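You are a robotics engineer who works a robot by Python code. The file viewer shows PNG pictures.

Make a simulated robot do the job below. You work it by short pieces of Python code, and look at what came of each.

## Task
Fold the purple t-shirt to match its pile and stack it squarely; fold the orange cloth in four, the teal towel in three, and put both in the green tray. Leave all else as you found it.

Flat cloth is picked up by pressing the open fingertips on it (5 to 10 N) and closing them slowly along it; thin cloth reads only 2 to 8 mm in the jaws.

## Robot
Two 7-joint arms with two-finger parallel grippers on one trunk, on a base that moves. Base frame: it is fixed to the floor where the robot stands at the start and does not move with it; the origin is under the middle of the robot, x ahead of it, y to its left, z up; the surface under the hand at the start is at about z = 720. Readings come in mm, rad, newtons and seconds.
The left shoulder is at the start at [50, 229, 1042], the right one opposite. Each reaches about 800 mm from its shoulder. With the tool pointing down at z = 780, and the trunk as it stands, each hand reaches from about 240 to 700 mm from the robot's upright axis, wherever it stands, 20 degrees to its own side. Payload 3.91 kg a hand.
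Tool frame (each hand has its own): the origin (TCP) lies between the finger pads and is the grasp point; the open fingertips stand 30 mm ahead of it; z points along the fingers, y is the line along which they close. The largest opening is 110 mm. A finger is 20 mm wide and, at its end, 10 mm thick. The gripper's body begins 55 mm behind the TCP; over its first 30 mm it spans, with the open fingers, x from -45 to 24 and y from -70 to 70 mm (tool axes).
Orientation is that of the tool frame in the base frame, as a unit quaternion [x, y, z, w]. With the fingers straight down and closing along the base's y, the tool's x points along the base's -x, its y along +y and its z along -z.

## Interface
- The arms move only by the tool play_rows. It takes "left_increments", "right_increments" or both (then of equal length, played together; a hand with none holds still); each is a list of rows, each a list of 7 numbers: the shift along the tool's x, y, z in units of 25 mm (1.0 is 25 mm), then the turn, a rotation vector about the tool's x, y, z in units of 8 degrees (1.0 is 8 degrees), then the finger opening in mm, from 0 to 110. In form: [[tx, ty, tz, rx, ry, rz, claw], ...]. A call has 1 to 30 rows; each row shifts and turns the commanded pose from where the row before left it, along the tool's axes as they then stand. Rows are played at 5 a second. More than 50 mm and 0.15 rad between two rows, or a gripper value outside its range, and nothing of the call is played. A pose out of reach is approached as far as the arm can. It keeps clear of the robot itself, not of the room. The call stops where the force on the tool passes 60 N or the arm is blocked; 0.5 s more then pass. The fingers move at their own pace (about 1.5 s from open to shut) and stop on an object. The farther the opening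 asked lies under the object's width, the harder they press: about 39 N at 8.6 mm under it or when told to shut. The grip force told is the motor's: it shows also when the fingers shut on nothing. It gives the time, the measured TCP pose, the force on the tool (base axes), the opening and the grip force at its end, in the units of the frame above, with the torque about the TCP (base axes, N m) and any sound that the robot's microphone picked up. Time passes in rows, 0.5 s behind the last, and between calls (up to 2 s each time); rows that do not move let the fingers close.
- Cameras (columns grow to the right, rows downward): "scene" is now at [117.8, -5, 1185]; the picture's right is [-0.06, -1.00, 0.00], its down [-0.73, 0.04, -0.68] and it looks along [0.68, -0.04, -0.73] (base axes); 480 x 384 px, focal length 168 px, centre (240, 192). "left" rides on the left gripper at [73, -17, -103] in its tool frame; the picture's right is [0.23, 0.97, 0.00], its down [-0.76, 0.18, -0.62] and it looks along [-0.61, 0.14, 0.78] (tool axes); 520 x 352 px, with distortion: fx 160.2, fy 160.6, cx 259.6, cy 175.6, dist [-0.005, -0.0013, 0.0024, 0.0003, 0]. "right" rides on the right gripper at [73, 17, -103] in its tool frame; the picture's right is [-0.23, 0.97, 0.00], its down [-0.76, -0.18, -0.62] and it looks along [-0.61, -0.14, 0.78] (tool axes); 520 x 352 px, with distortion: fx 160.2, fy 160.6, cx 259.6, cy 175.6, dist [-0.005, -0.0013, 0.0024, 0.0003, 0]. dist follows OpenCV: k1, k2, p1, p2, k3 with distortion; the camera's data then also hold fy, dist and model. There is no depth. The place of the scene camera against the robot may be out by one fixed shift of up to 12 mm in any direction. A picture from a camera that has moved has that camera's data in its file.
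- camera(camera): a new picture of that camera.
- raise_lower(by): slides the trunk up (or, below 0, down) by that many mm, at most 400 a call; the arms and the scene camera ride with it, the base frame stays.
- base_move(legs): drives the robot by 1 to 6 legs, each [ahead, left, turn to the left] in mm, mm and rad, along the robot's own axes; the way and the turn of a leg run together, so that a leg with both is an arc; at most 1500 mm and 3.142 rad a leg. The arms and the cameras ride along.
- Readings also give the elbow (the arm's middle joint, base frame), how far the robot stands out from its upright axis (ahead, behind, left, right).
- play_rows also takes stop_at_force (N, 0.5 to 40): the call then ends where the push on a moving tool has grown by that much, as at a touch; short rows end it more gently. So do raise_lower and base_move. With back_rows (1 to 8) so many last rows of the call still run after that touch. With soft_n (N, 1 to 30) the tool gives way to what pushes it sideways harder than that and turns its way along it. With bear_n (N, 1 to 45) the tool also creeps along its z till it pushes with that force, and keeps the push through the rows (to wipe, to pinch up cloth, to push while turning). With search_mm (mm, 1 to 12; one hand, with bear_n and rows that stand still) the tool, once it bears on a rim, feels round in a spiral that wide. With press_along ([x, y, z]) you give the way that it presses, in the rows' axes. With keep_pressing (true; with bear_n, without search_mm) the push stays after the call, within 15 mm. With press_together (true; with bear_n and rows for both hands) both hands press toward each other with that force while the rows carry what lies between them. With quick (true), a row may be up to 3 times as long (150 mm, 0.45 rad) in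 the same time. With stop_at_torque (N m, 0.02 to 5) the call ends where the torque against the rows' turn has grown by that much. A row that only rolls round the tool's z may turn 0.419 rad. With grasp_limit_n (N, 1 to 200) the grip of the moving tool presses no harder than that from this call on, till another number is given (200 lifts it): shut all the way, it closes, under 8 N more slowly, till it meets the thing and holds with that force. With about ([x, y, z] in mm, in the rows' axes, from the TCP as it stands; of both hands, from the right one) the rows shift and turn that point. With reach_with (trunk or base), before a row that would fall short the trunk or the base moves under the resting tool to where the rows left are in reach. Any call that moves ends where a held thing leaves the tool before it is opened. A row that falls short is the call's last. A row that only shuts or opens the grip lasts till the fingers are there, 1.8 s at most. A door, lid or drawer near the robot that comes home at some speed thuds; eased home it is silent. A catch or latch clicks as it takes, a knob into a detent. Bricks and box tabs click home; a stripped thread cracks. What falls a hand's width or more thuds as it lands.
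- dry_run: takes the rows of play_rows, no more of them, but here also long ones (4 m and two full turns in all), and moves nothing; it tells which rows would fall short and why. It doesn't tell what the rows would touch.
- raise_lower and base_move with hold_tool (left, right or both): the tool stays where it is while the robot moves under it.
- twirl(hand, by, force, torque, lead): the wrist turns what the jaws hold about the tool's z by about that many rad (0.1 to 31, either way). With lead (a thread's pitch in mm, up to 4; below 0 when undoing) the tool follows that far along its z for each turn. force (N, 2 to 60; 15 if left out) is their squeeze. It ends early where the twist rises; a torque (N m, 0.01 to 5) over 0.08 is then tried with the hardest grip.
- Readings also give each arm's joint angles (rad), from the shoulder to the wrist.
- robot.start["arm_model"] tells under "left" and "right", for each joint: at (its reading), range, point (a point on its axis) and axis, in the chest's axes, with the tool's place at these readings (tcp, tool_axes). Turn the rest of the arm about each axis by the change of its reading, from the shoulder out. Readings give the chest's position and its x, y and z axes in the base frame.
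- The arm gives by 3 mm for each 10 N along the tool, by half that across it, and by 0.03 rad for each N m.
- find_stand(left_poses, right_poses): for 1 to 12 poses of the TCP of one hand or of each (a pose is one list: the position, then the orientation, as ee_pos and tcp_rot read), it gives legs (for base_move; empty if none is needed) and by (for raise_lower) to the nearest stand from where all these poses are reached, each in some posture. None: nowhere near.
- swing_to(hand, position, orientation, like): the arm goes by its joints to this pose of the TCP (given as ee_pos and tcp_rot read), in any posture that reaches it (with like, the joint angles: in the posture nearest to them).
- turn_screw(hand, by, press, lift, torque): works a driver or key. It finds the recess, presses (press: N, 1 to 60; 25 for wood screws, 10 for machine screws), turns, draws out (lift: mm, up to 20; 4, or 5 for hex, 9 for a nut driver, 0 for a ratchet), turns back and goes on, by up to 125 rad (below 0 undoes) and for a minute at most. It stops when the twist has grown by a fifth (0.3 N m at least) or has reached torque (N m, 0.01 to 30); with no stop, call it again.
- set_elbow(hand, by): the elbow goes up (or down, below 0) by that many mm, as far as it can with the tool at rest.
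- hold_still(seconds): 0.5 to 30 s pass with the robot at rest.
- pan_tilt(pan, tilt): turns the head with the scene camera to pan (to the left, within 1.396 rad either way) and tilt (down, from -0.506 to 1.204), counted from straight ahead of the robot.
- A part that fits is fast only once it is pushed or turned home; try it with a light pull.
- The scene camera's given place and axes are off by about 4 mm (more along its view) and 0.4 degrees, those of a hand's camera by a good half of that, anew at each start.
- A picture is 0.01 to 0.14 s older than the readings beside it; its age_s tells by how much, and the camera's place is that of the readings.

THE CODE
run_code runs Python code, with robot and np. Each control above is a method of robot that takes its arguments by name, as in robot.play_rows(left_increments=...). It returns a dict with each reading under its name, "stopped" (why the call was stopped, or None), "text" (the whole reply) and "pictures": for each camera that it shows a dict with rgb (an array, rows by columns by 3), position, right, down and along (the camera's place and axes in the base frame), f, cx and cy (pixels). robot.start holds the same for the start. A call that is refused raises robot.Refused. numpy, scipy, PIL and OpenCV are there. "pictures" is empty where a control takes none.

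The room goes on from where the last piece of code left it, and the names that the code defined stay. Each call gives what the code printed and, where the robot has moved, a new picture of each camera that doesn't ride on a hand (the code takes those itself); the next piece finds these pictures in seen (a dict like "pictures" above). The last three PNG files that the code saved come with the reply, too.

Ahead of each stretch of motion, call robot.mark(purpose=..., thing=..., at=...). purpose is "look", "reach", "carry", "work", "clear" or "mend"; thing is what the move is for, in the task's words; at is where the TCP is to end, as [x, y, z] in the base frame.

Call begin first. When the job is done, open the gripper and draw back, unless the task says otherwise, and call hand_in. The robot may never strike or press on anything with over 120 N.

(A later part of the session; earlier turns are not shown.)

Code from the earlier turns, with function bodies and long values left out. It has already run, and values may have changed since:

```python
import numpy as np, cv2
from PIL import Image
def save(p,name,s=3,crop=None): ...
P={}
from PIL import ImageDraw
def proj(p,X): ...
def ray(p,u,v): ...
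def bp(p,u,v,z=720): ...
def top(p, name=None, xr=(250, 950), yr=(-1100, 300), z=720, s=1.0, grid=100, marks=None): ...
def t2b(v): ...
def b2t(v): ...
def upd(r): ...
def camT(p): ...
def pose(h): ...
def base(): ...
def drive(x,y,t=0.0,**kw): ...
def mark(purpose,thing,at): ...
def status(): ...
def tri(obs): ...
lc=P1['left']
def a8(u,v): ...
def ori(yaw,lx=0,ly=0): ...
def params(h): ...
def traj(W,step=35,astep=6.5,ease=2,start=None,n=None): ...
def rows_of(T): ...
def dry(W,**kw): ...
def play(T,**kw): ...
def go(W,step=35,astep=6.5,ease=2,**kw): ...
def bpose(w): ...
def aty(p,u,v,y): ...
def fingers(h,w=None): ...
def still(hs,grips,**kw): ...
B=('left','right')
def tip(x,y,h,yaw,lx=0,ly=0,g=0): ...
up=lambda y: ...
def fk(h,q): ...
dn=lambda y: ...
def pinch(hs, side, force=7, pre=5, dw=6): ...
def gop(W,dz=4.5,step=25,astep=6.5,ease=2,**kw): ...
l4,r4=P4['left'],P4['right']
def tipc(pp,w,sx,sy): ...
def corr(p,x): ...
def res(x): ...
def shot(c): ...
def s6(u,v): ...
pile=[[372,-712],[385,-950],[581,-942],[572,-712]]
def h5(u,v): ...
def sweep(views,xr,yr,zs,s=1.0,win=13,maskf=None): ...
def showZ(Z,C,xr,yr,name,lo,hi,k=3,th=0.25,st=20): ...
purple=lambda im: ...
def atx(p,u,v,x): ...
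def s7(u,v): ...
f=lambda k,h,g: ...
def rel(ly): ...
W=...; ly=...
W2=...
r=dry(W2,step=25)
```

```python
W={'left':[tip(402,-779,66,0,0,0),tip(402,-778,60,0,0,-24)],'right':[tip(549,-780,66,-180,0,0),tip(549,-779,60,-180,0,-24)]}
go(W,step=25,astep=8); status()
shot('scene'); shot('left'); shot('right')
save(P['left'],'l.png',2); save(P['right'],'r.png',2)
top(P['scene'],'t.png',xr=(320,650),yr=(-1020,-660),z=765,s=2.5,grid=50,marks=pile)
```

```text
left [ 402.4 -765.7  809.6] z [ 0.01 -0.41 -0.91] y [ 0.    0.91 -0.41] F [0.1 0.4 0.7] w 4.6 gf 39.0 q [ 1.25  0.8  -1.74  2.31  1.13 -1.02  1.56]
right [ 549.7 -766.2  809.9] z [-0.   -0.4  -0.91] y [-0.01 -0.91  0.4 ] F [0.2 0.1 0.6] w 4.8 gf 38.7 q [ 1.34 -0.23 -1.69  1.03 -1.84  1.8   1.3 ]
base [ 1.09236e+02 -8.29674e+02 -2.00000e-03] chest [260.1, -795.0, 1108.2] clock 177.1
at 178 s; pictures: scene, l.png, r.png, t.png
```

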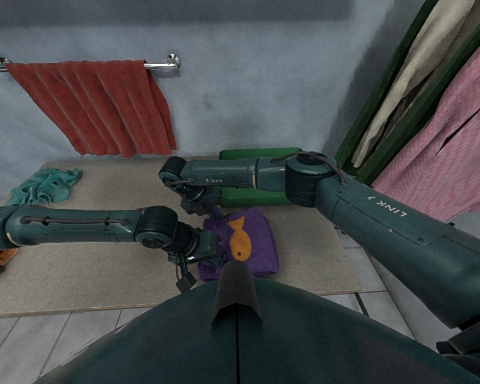

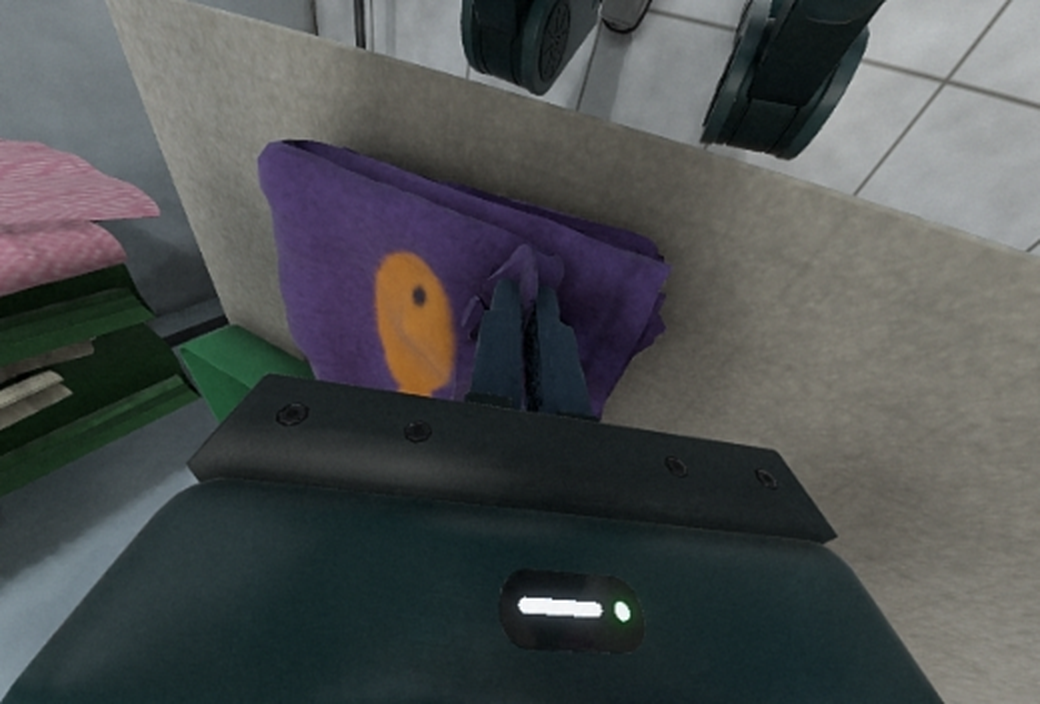

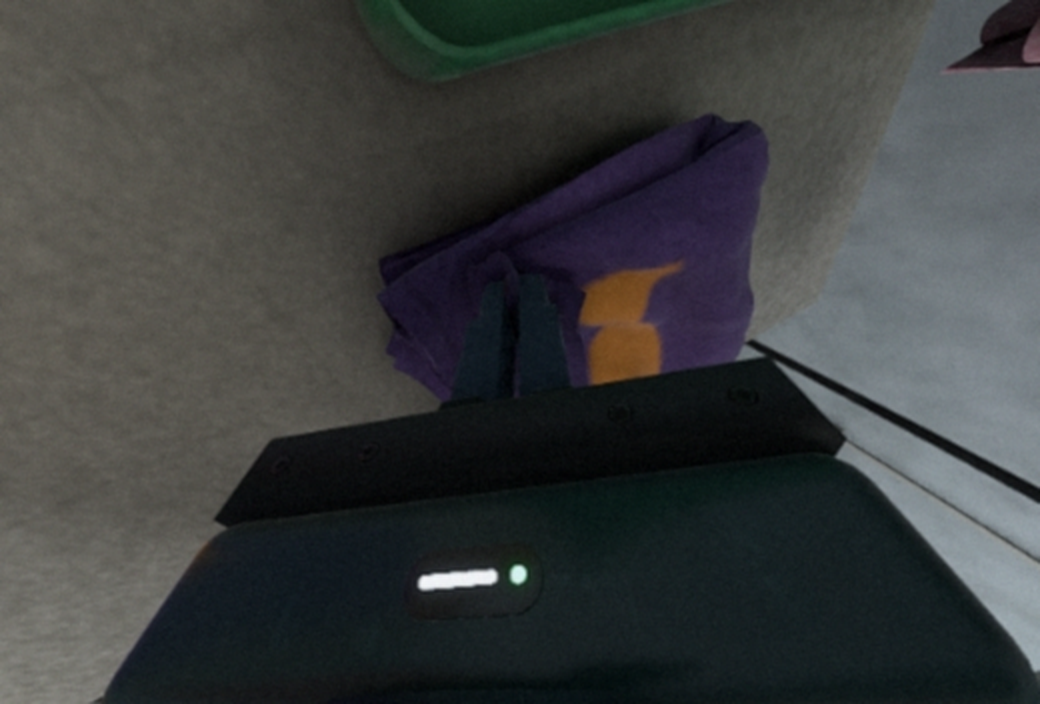

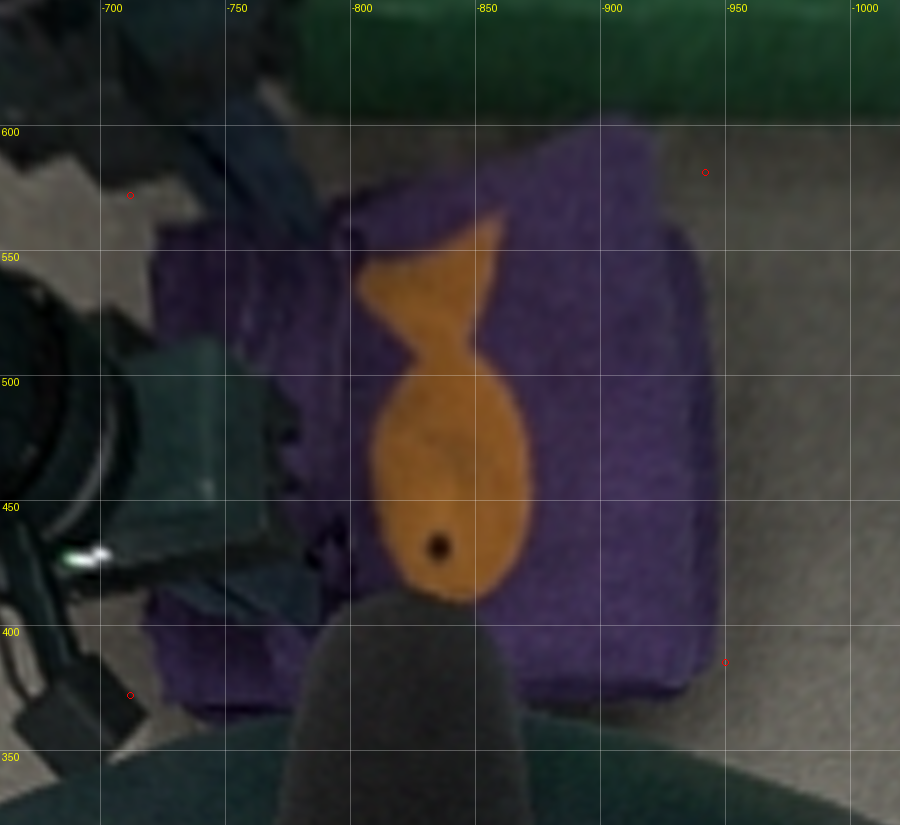

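```python
status()
import os
print(sorted(os.listdir('.'))[:80])
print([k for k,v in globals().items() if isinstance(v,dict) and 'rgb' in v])
shot('scene'); save(P['scene'],'s.png',7,(170,180,310,295))
```

```text
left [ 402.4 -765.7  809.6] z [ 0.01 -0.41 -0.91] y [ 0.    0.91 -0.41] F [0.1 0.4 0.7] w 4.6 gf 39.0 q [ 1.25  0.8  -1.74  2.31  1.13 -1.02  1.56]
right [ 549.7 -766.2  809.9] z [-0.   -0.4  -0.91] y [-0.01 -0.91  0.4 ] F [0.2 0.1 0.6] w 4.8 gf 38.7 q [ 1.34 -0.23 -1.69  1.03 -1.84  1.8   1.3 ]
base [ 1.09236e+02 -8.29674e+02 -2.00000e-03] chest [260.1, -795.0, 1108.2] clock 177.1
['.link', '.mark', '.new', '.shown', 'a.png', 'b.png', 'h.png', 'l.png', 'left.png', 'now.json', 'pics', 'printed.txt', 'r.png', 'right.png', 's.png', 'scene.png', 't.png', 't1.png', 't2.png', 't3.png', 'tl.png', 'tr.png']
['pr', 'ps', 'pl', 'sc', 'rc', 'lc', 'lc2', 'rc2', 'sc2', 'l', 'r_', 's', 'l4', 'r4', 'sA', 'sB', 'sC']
at 180 s; pictures: s.png
```

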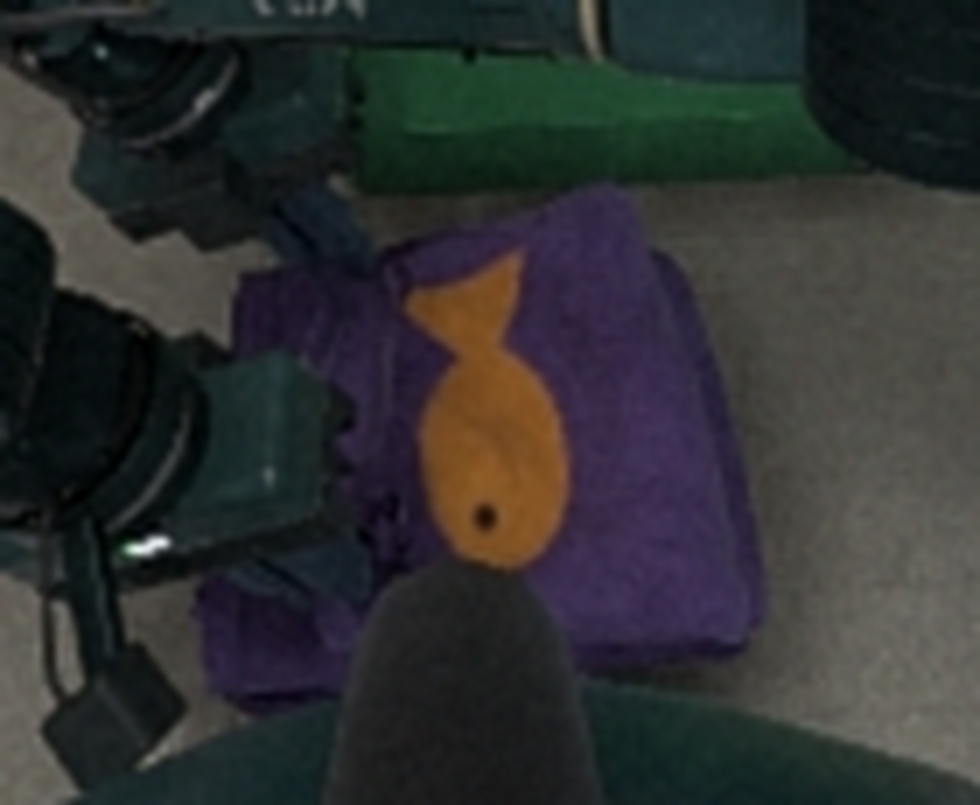

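```python
names=['pr','ps','pl','sc','rc','lc','lc2','rc2','sc2','l','r_','s','l4','r4','sA','sB','sC']
ims=[]
for n in names:
    p=globals()[n]
    im=Image.fromarray(p['rgb']).resize((390,290)); d=ImageDraw.Draw(im); d.text((4,4),n+' '+str(np.round(p['position'])),fill=(255,255,0)); ims.append(im)
Wd=Image.new('RGB',(390*4,290*5))
for i,im in enumerate(ims): Wd.paste(im,(390*(i%4),290*(i//4)))
Wd.save('a.png'); print(os.listdir('pics')[:50])
```

```text
['222_right.json', '001_scene.png', '257_scene.png', '162_left.png', '151_right.png', '245_scene.png', '083_left.json', '168_left.png', '053_scene.png', '180_left.json', '129_scene.json', '016_right.json', '192_scene.png', '092_scene.png', '036_scene.png', '128_scene.png', '100_left.png', '004_right.png', '102_scene.png', '132_right.json', '101_right.png', '043_right.json', '071_scene.png', '157_right.png', '187_scene.png', '137_left.json', '058_right.png', '229_left.png', '233_right.json', '217_right.png', '069_left.png', '263_scene.json', '170_scene.json', '249_left.png', '097_scene.json', '131_left.png', '156_left.json', '047_scene.json', '232_left.json', '004_right.json', '000_scene.png', '034_left.json', '071_scene.json', '145_scene.json', '017_scene.json', '053_scene.json', '101_right.json', '261_left.png', '185_left.json', '044_scene.json']
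at 180 s; pictures: a.png
```

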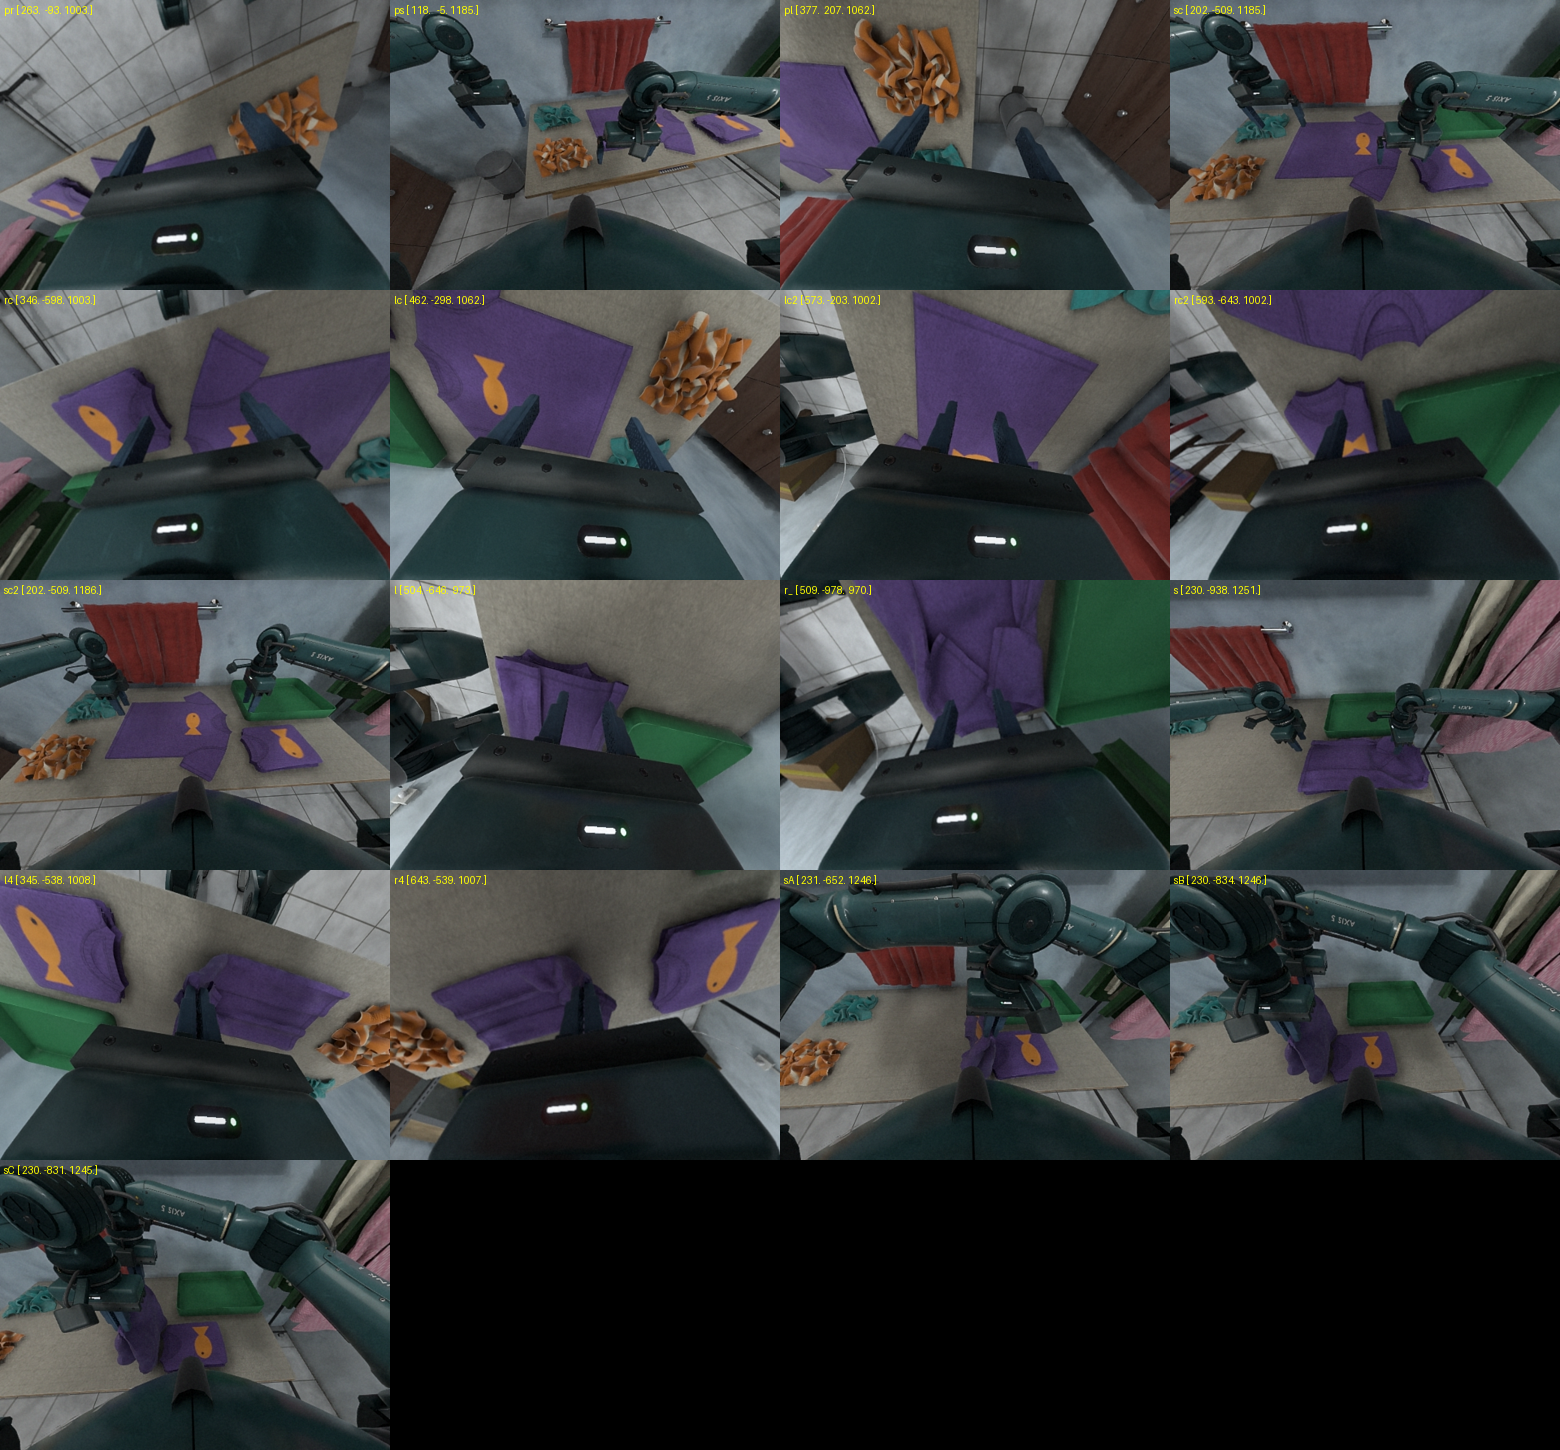

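```python
top(l4,'t1.png',xr=(320,650),yr=(-1020,-660),z=752,s=2.5,grid=50,marks=pile)
top(lc,'t2.png',xr=(420,850),yr=(-760,-380),z=724,s=2.2,grid=50)
top(P['left'],'t3.png',xr=(320,650),yr=(-1020,-660),z=772,s=2.5,grid=50,marks=pile)
```

```text
at 180 s; pictures: t1.png, t2.png, t3.png
```

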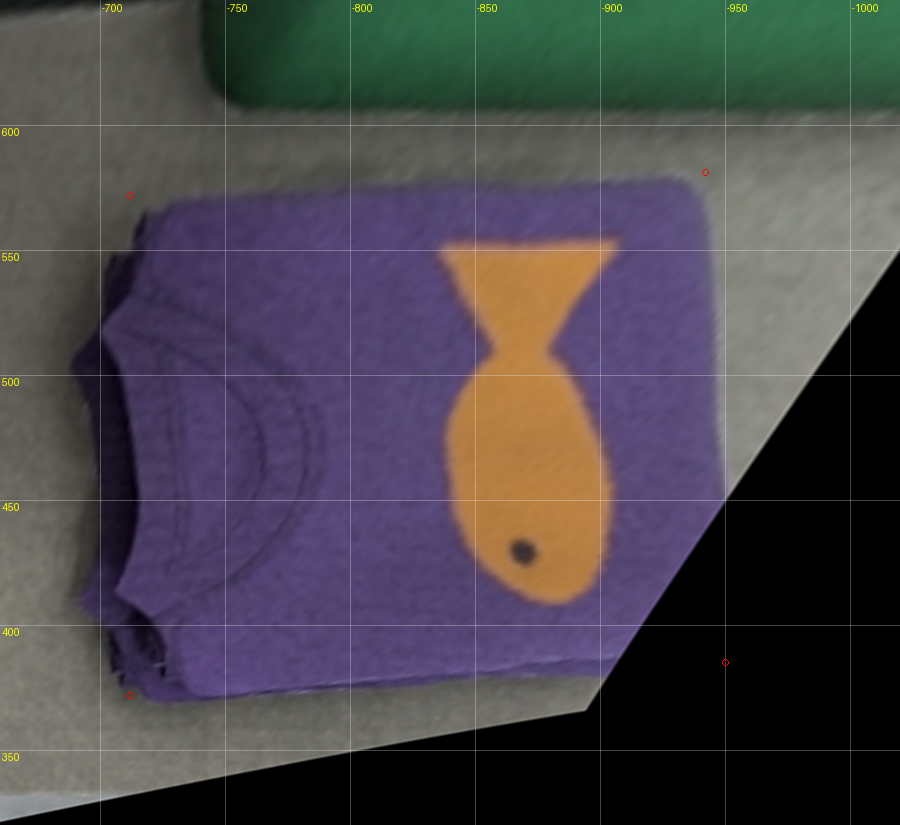

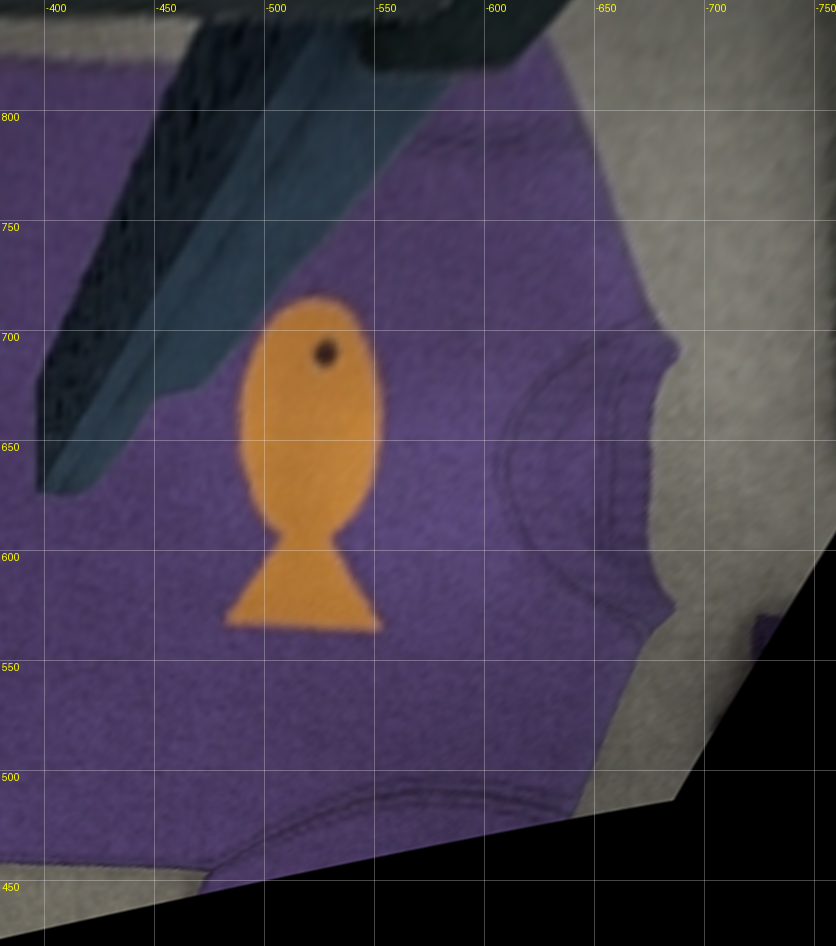

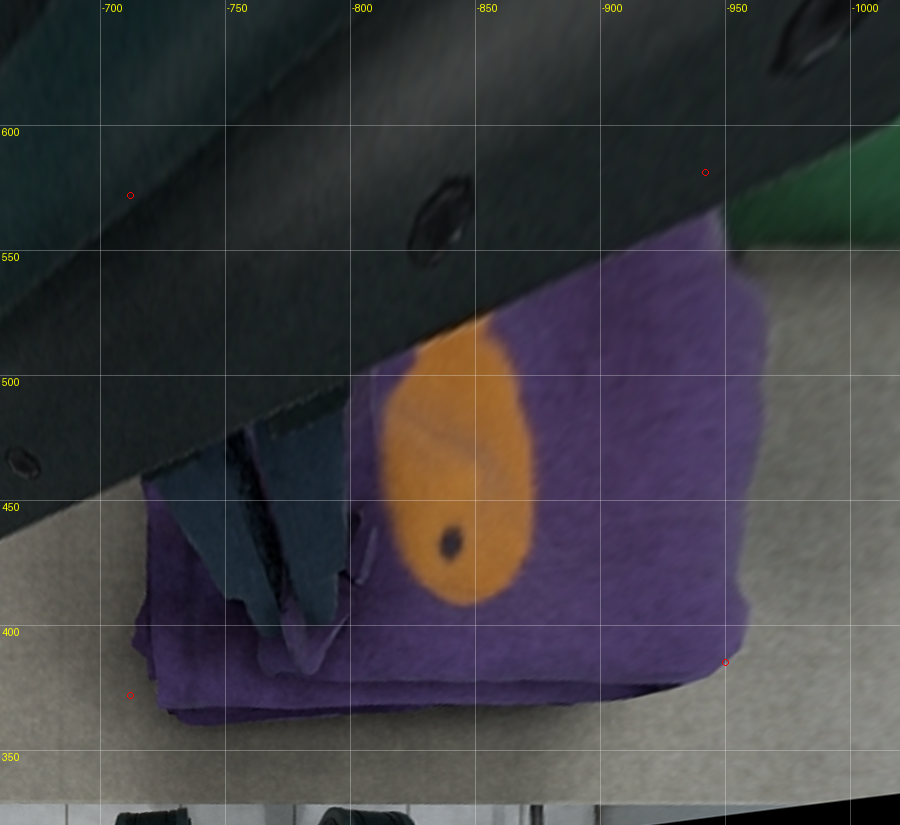

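```python
mark('work','purple t-shirt',[402,-792,810])
W={'left':[tip(402,-797,88,0,0,-24),tip(402,-812,96,0,0,-24),tip(402,-803,60,0,0,-24)],
   'right':[tip(549,-800,88,-180,0,-24),tip(549,-816,96,-180,0,-24),tip(549,-807,60,-180,0,-24)]}
r=dry(W,step=20)
if 'every row' in r['text']:
    go(W,step=20); status()
shot('scene'); shot('left'); shot('right')
save(P['left'],'l.png',2); save(P['right'],'r.png',2)
top(P['scene'],'t.png',xr=(320,650),yr=(-1020,-660),z=770,s=2.5,grid=50,marks=pile)
```

```text
rows 7 | every row is in reach
left [ 402.5 -790.7  809.3] z [-0.   -0.41 -0.91] y [ 0.    0.91 -0.41] F [ 0.5 -0.3  1.1] w 4.6 gf 38.8 q [ 1.27  0.7  -1.74  2.27  1.14 -1.03  1.62]
right [ 549.  -794.7  808.6] z [-0.   -0.41 -0.91] y [ 0.   -0.91  0.41] F [-0.  -0.2  0.7] w 4.8 gf 39.2 q [ 1.47 -0.16 -1.87  1.17 -1.65  1.69  1.34]
base [ 1.09254e+02 -8.29576e+02 -2.00000e-03] chest [260.4, -794.9, 1104.6] clock 181.7
at 182 s; pictures: scene, l.png, r.png, t.png
```

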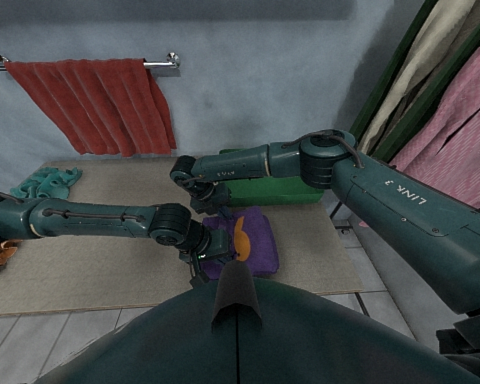

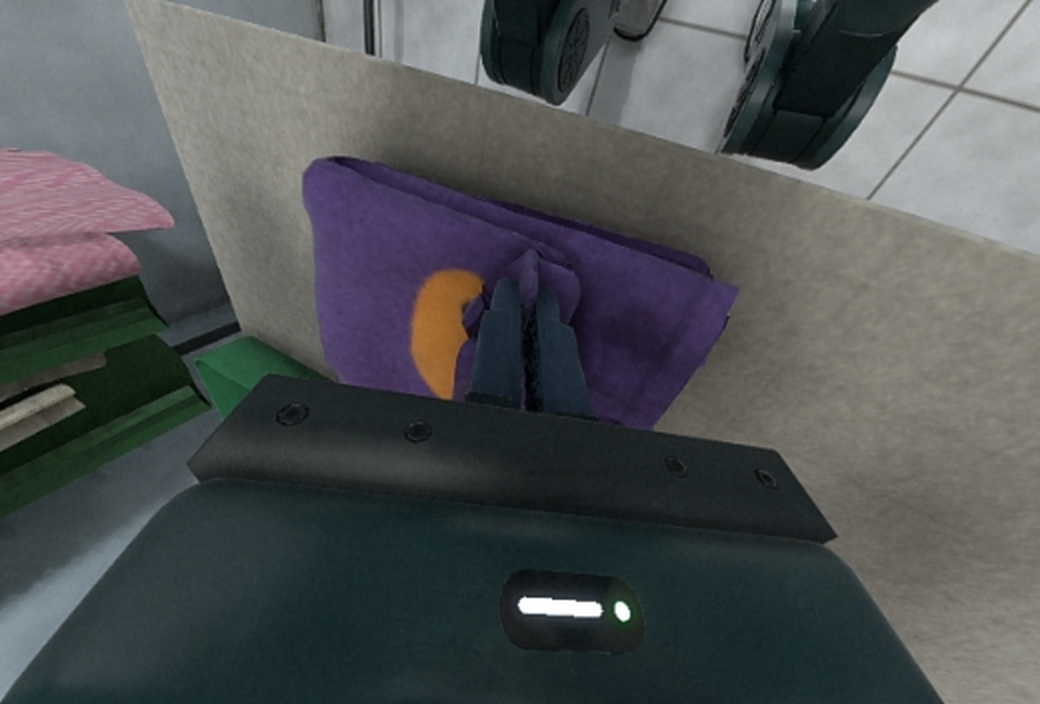

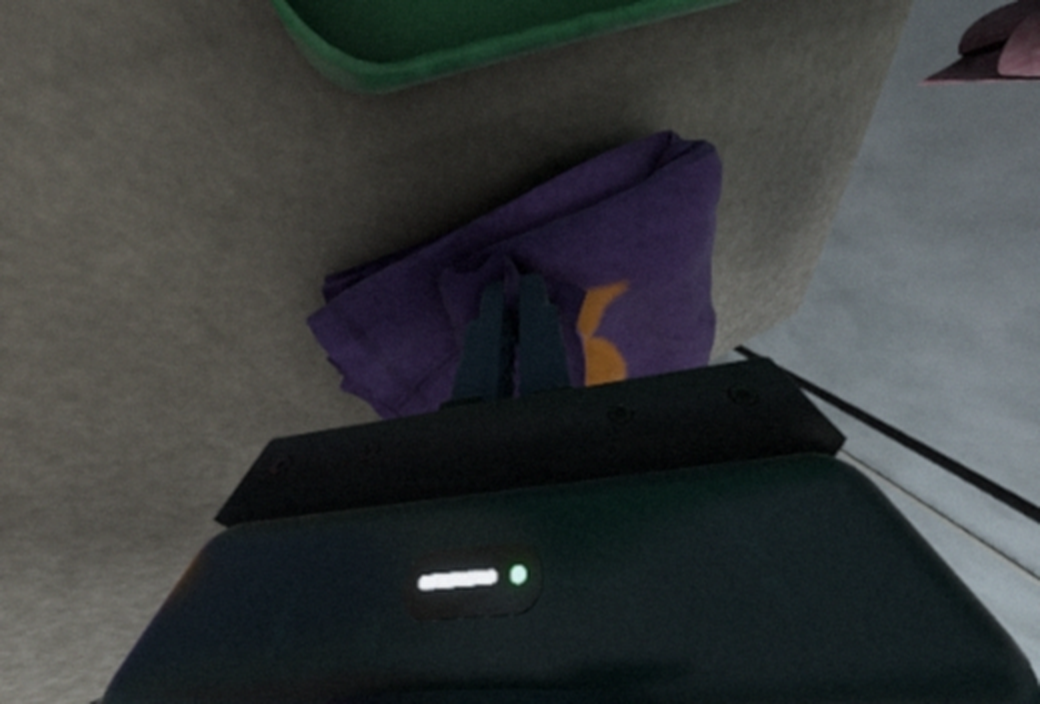

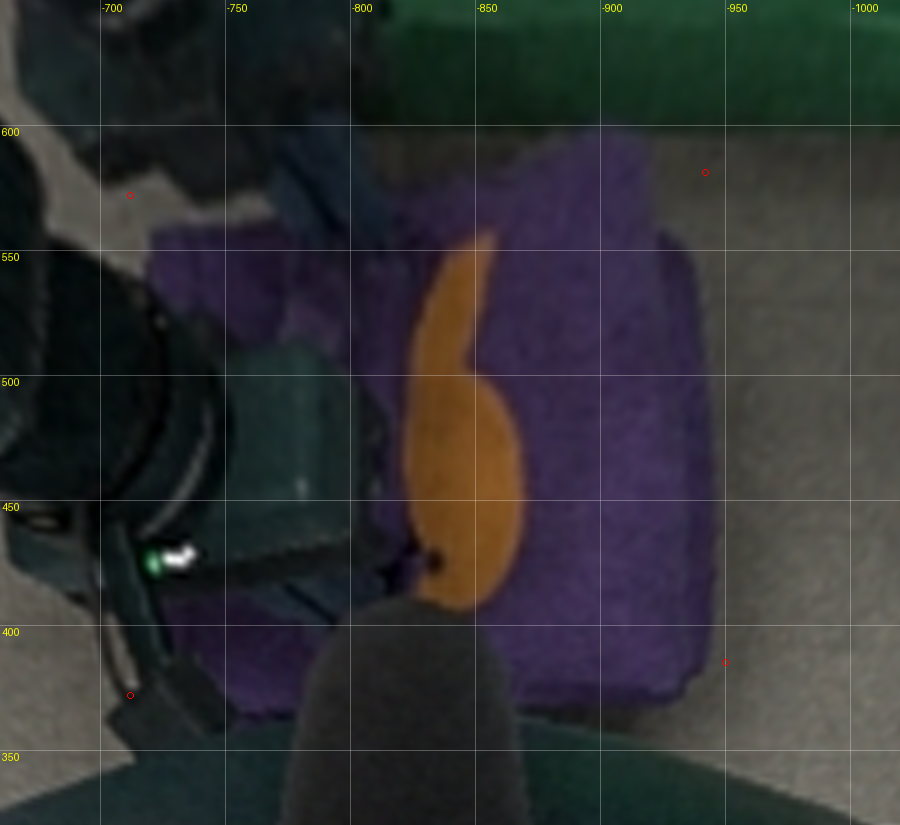

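```python
mark('mend','purple t-shirt',[402,-768,810])
path=[(-808,105,-20),(-860,165,-10),(-930,190,0),(-985,180,4),(-930,178,-10),(-870,150,-20),(-822,108,-24),(-795,76,-24),(-784,60,-24)]
W={'left':[tip(403,y,h,0,0,l) for y,h,l in path],'right':[tip(550,y-3,h,-180,0,l) for y,h,l in path]}
r=dry(W,step=28)
if 'every row' in r['text']:
    go(W,step=28); status()
shot('scene'); shot('left'); shot('right')
save(P['left'],'l.png',2); save(P['right'],'r.png',2)
top(P['scene'],'t.png',xr=(320,650),yr=(-1020,-660),z=770,s=2.5,grid=50,marks=pile)
```

```text
rows 21 | every row is in reach
left [ 402.6 -772.1  808.4] z [-0.   -0.4  -0.92] y [-0.    0.92 -0.4 ] F [ 0.1 -0.4  0.5] w 4.6 gf 38.7 q [ 1.27  0.76 -1.75  2.29  1.14 -1.02  1.58]
right [ 549.5 -775.   809.1] z [ 0.   -0.4  -0.92] y [ 0.   -0.92  0.4 ] F [ 0.  -0.3  0.6] w 4.8 gf 38.8 q [ 1.48 -0.22 -1.89  1.09 -1.61  1.66  1.33]
base [ 1.09155e+02 -8.29558e+02 -2.00000e-03] chest [260.3, -795.0, 1106.8] clock 187.0
at 187 s; pictures: scene, l.png, r.png, t.png
```

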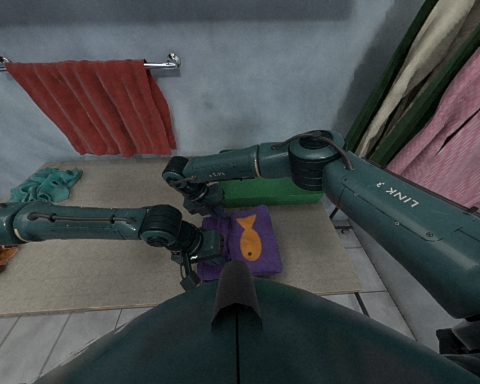

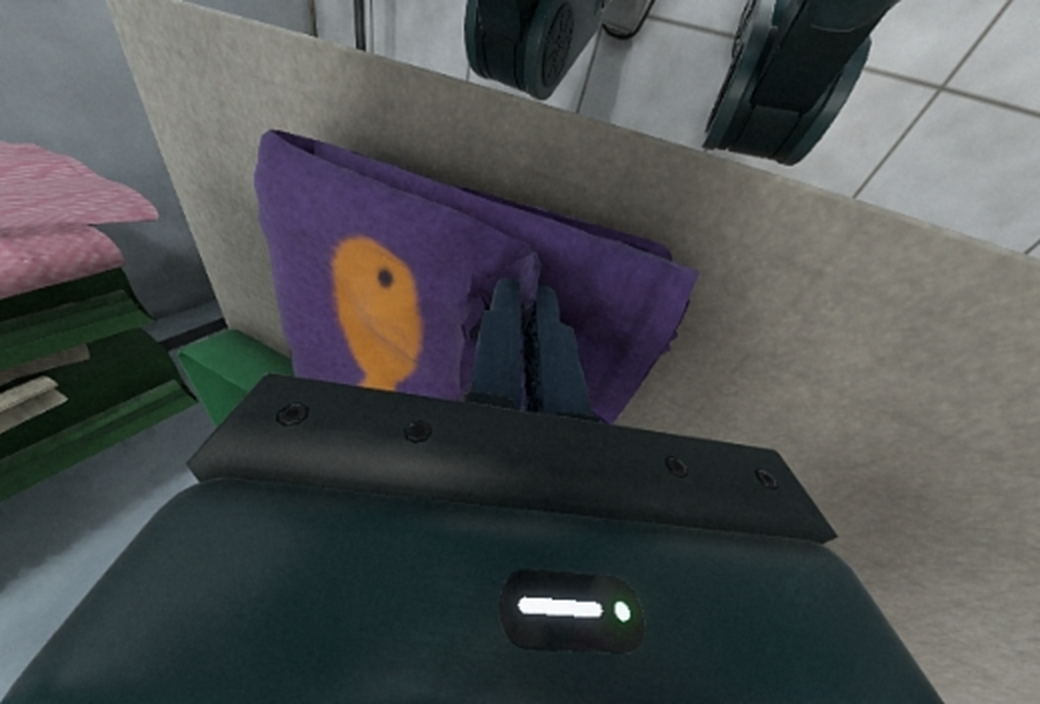

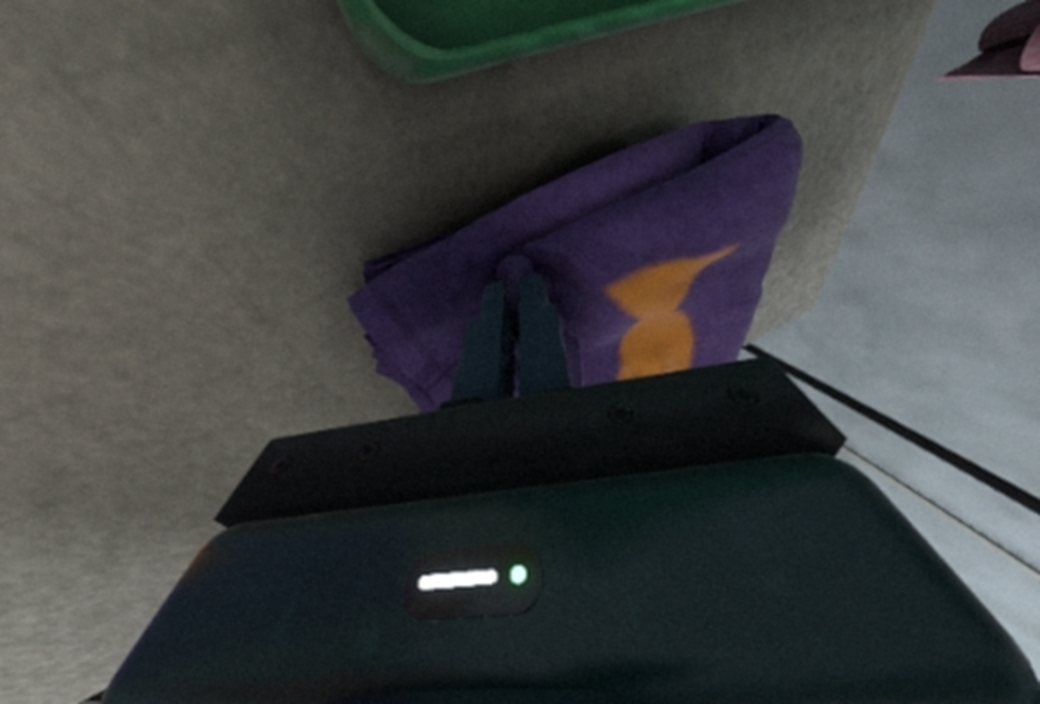

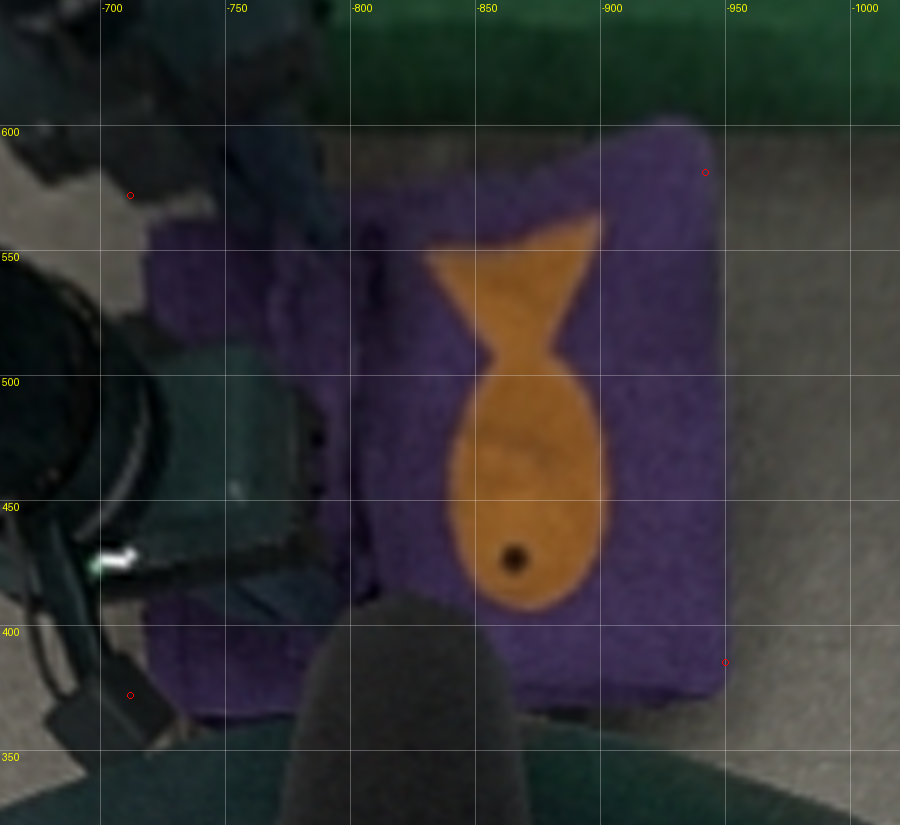

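```python
mark('clear','purple t-shirt',[402,-700,880])
W={'left':[tip(402,-774,63,0,0,-24,26)],'right':[tip(549,-777,63,-180,0,-24,26)]}
W2={'left':[tip(402,-735,61,0,0,-8,26),tip(402,-712,66,0,0,0,26),tip(402,-700,130,0,0,5,26)],
    'right':[tip(549,-738,61,-180,0,-8,26),tip(549,-715,66,-180,0,0,26),tip(549,-703,130,-180,0,5,26)]}
r=dry({h:W[h]+W2[h] for h in B},step=20)
if 'every row' in r['text']:
    go(W,step=5,ease=1); go(W2,step=18); status()
shot('scene'); shot('left'); shot('right')
save(P['left'],'l.png',2); save(P['right'],'r.png',2)
top(P['scene'],'t.png',xr=(320,650),yr=(-1020,-660),z=770,s=2.5,grid=50,marks=pile)
```

```text
rows 10 | every row is in reach
left [ 401.3 -701.6  881.8] z [ 0.    0.08 -1.  ] y [-0.    1.    0.08] F [-0.2 -0.1  0.3] w 25.7 gf 0.0 q [ 1.57  0.69 -1.71  2.37  1.47 -1.55  1.69]
right [ 549.1 -705.8  882.5] z [-0.    0.08 -1.  ] y [-0.   -1.   -0.08] F [ 0.3 -0.1 -0.1] w 26.2 gf 0.0 q [ 1.53 -0.09 -1.64  1.27 -1.57  1.42  1.36]
base [ 1.09155e+02 -8.29558e+02 -2.00000e-03] chest [260.3, -795.0, 1106.8] clock 191.3
at 191 s; pictures: scene, l.png, r.png, t.png
```

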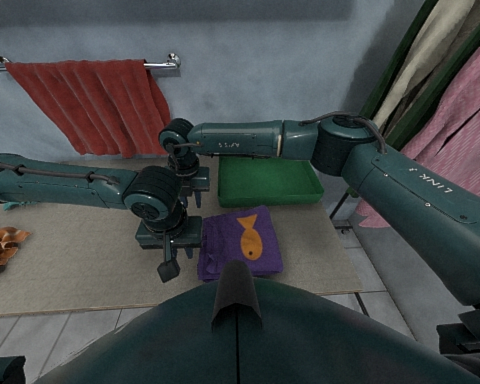

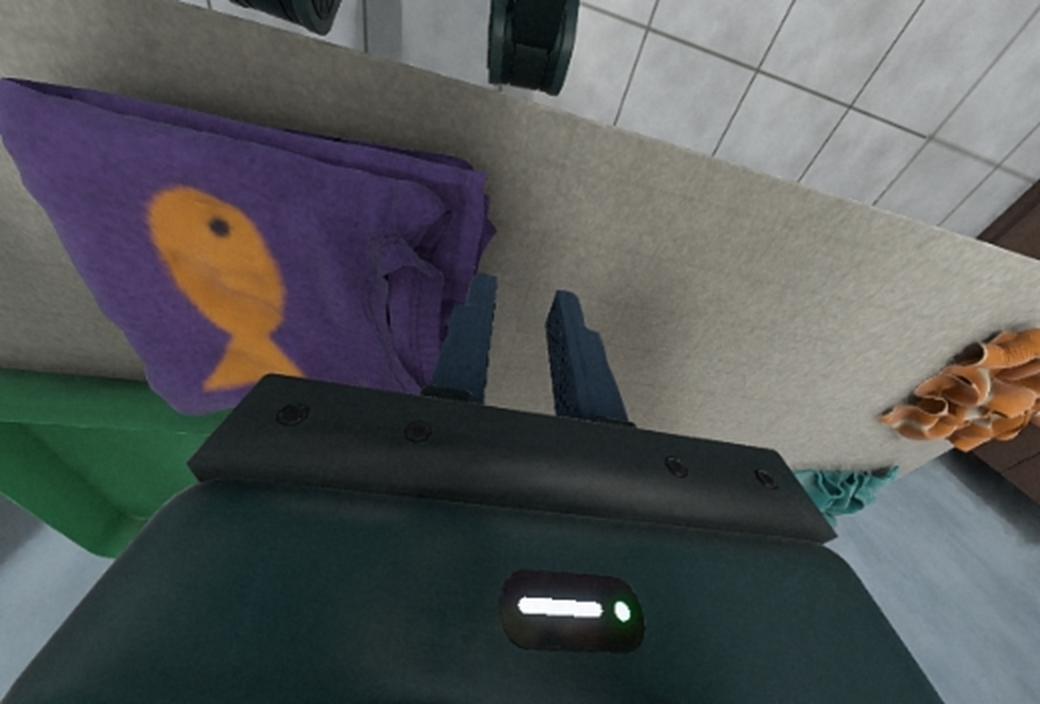

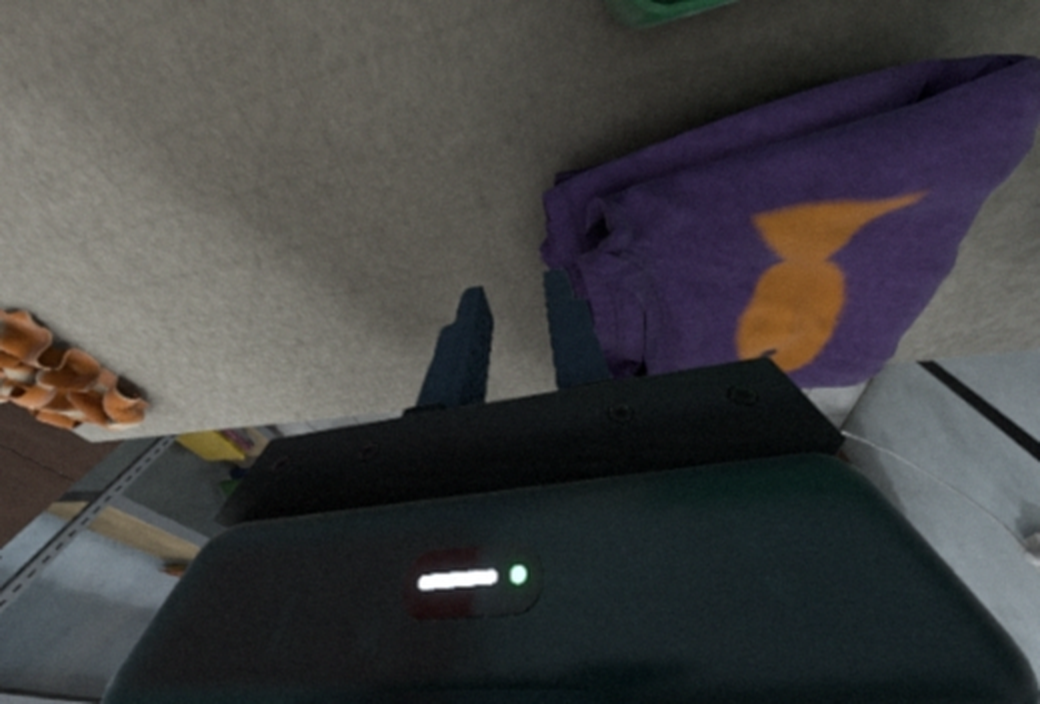

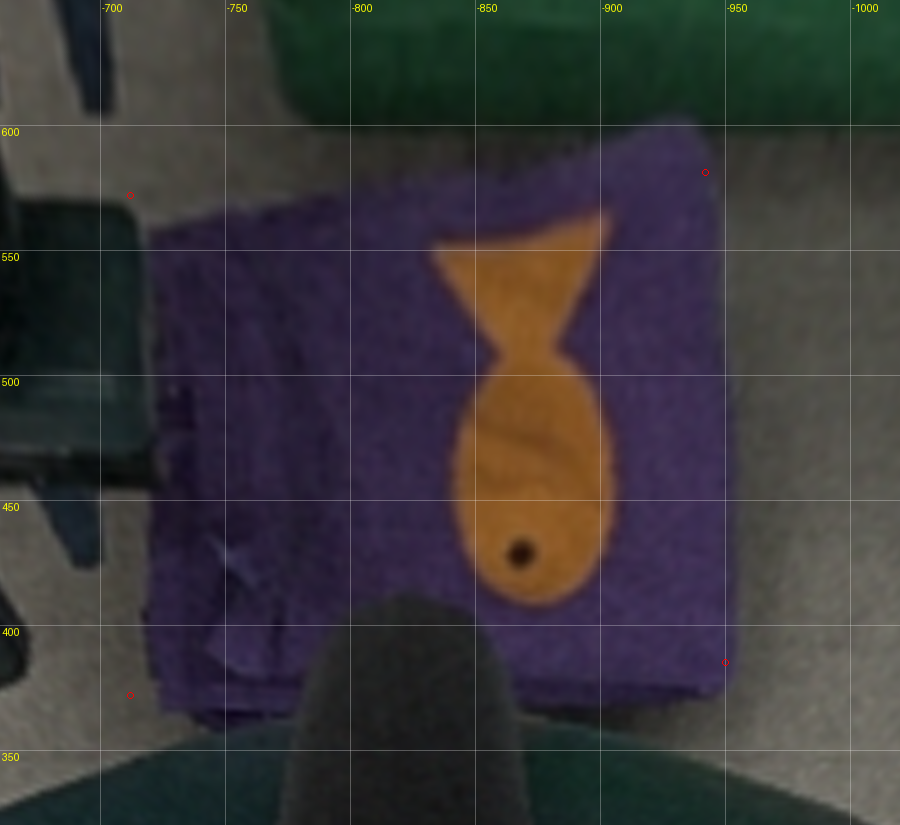

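```python
save(P['left'],'a.png',6,(130,60,290,220)); save(P['right'],'b.png',6,(240,60,400,220))
p=P['scene']; q=dict(p); q['rgb']=np.clip(p['rgb'].astype(float)*1.9,0,255).astype(np.uint8); save(q,'s.png',9,(185,195,295,290))
```

```text
at 191 s; pictures: a.png, b.png, s.png
```

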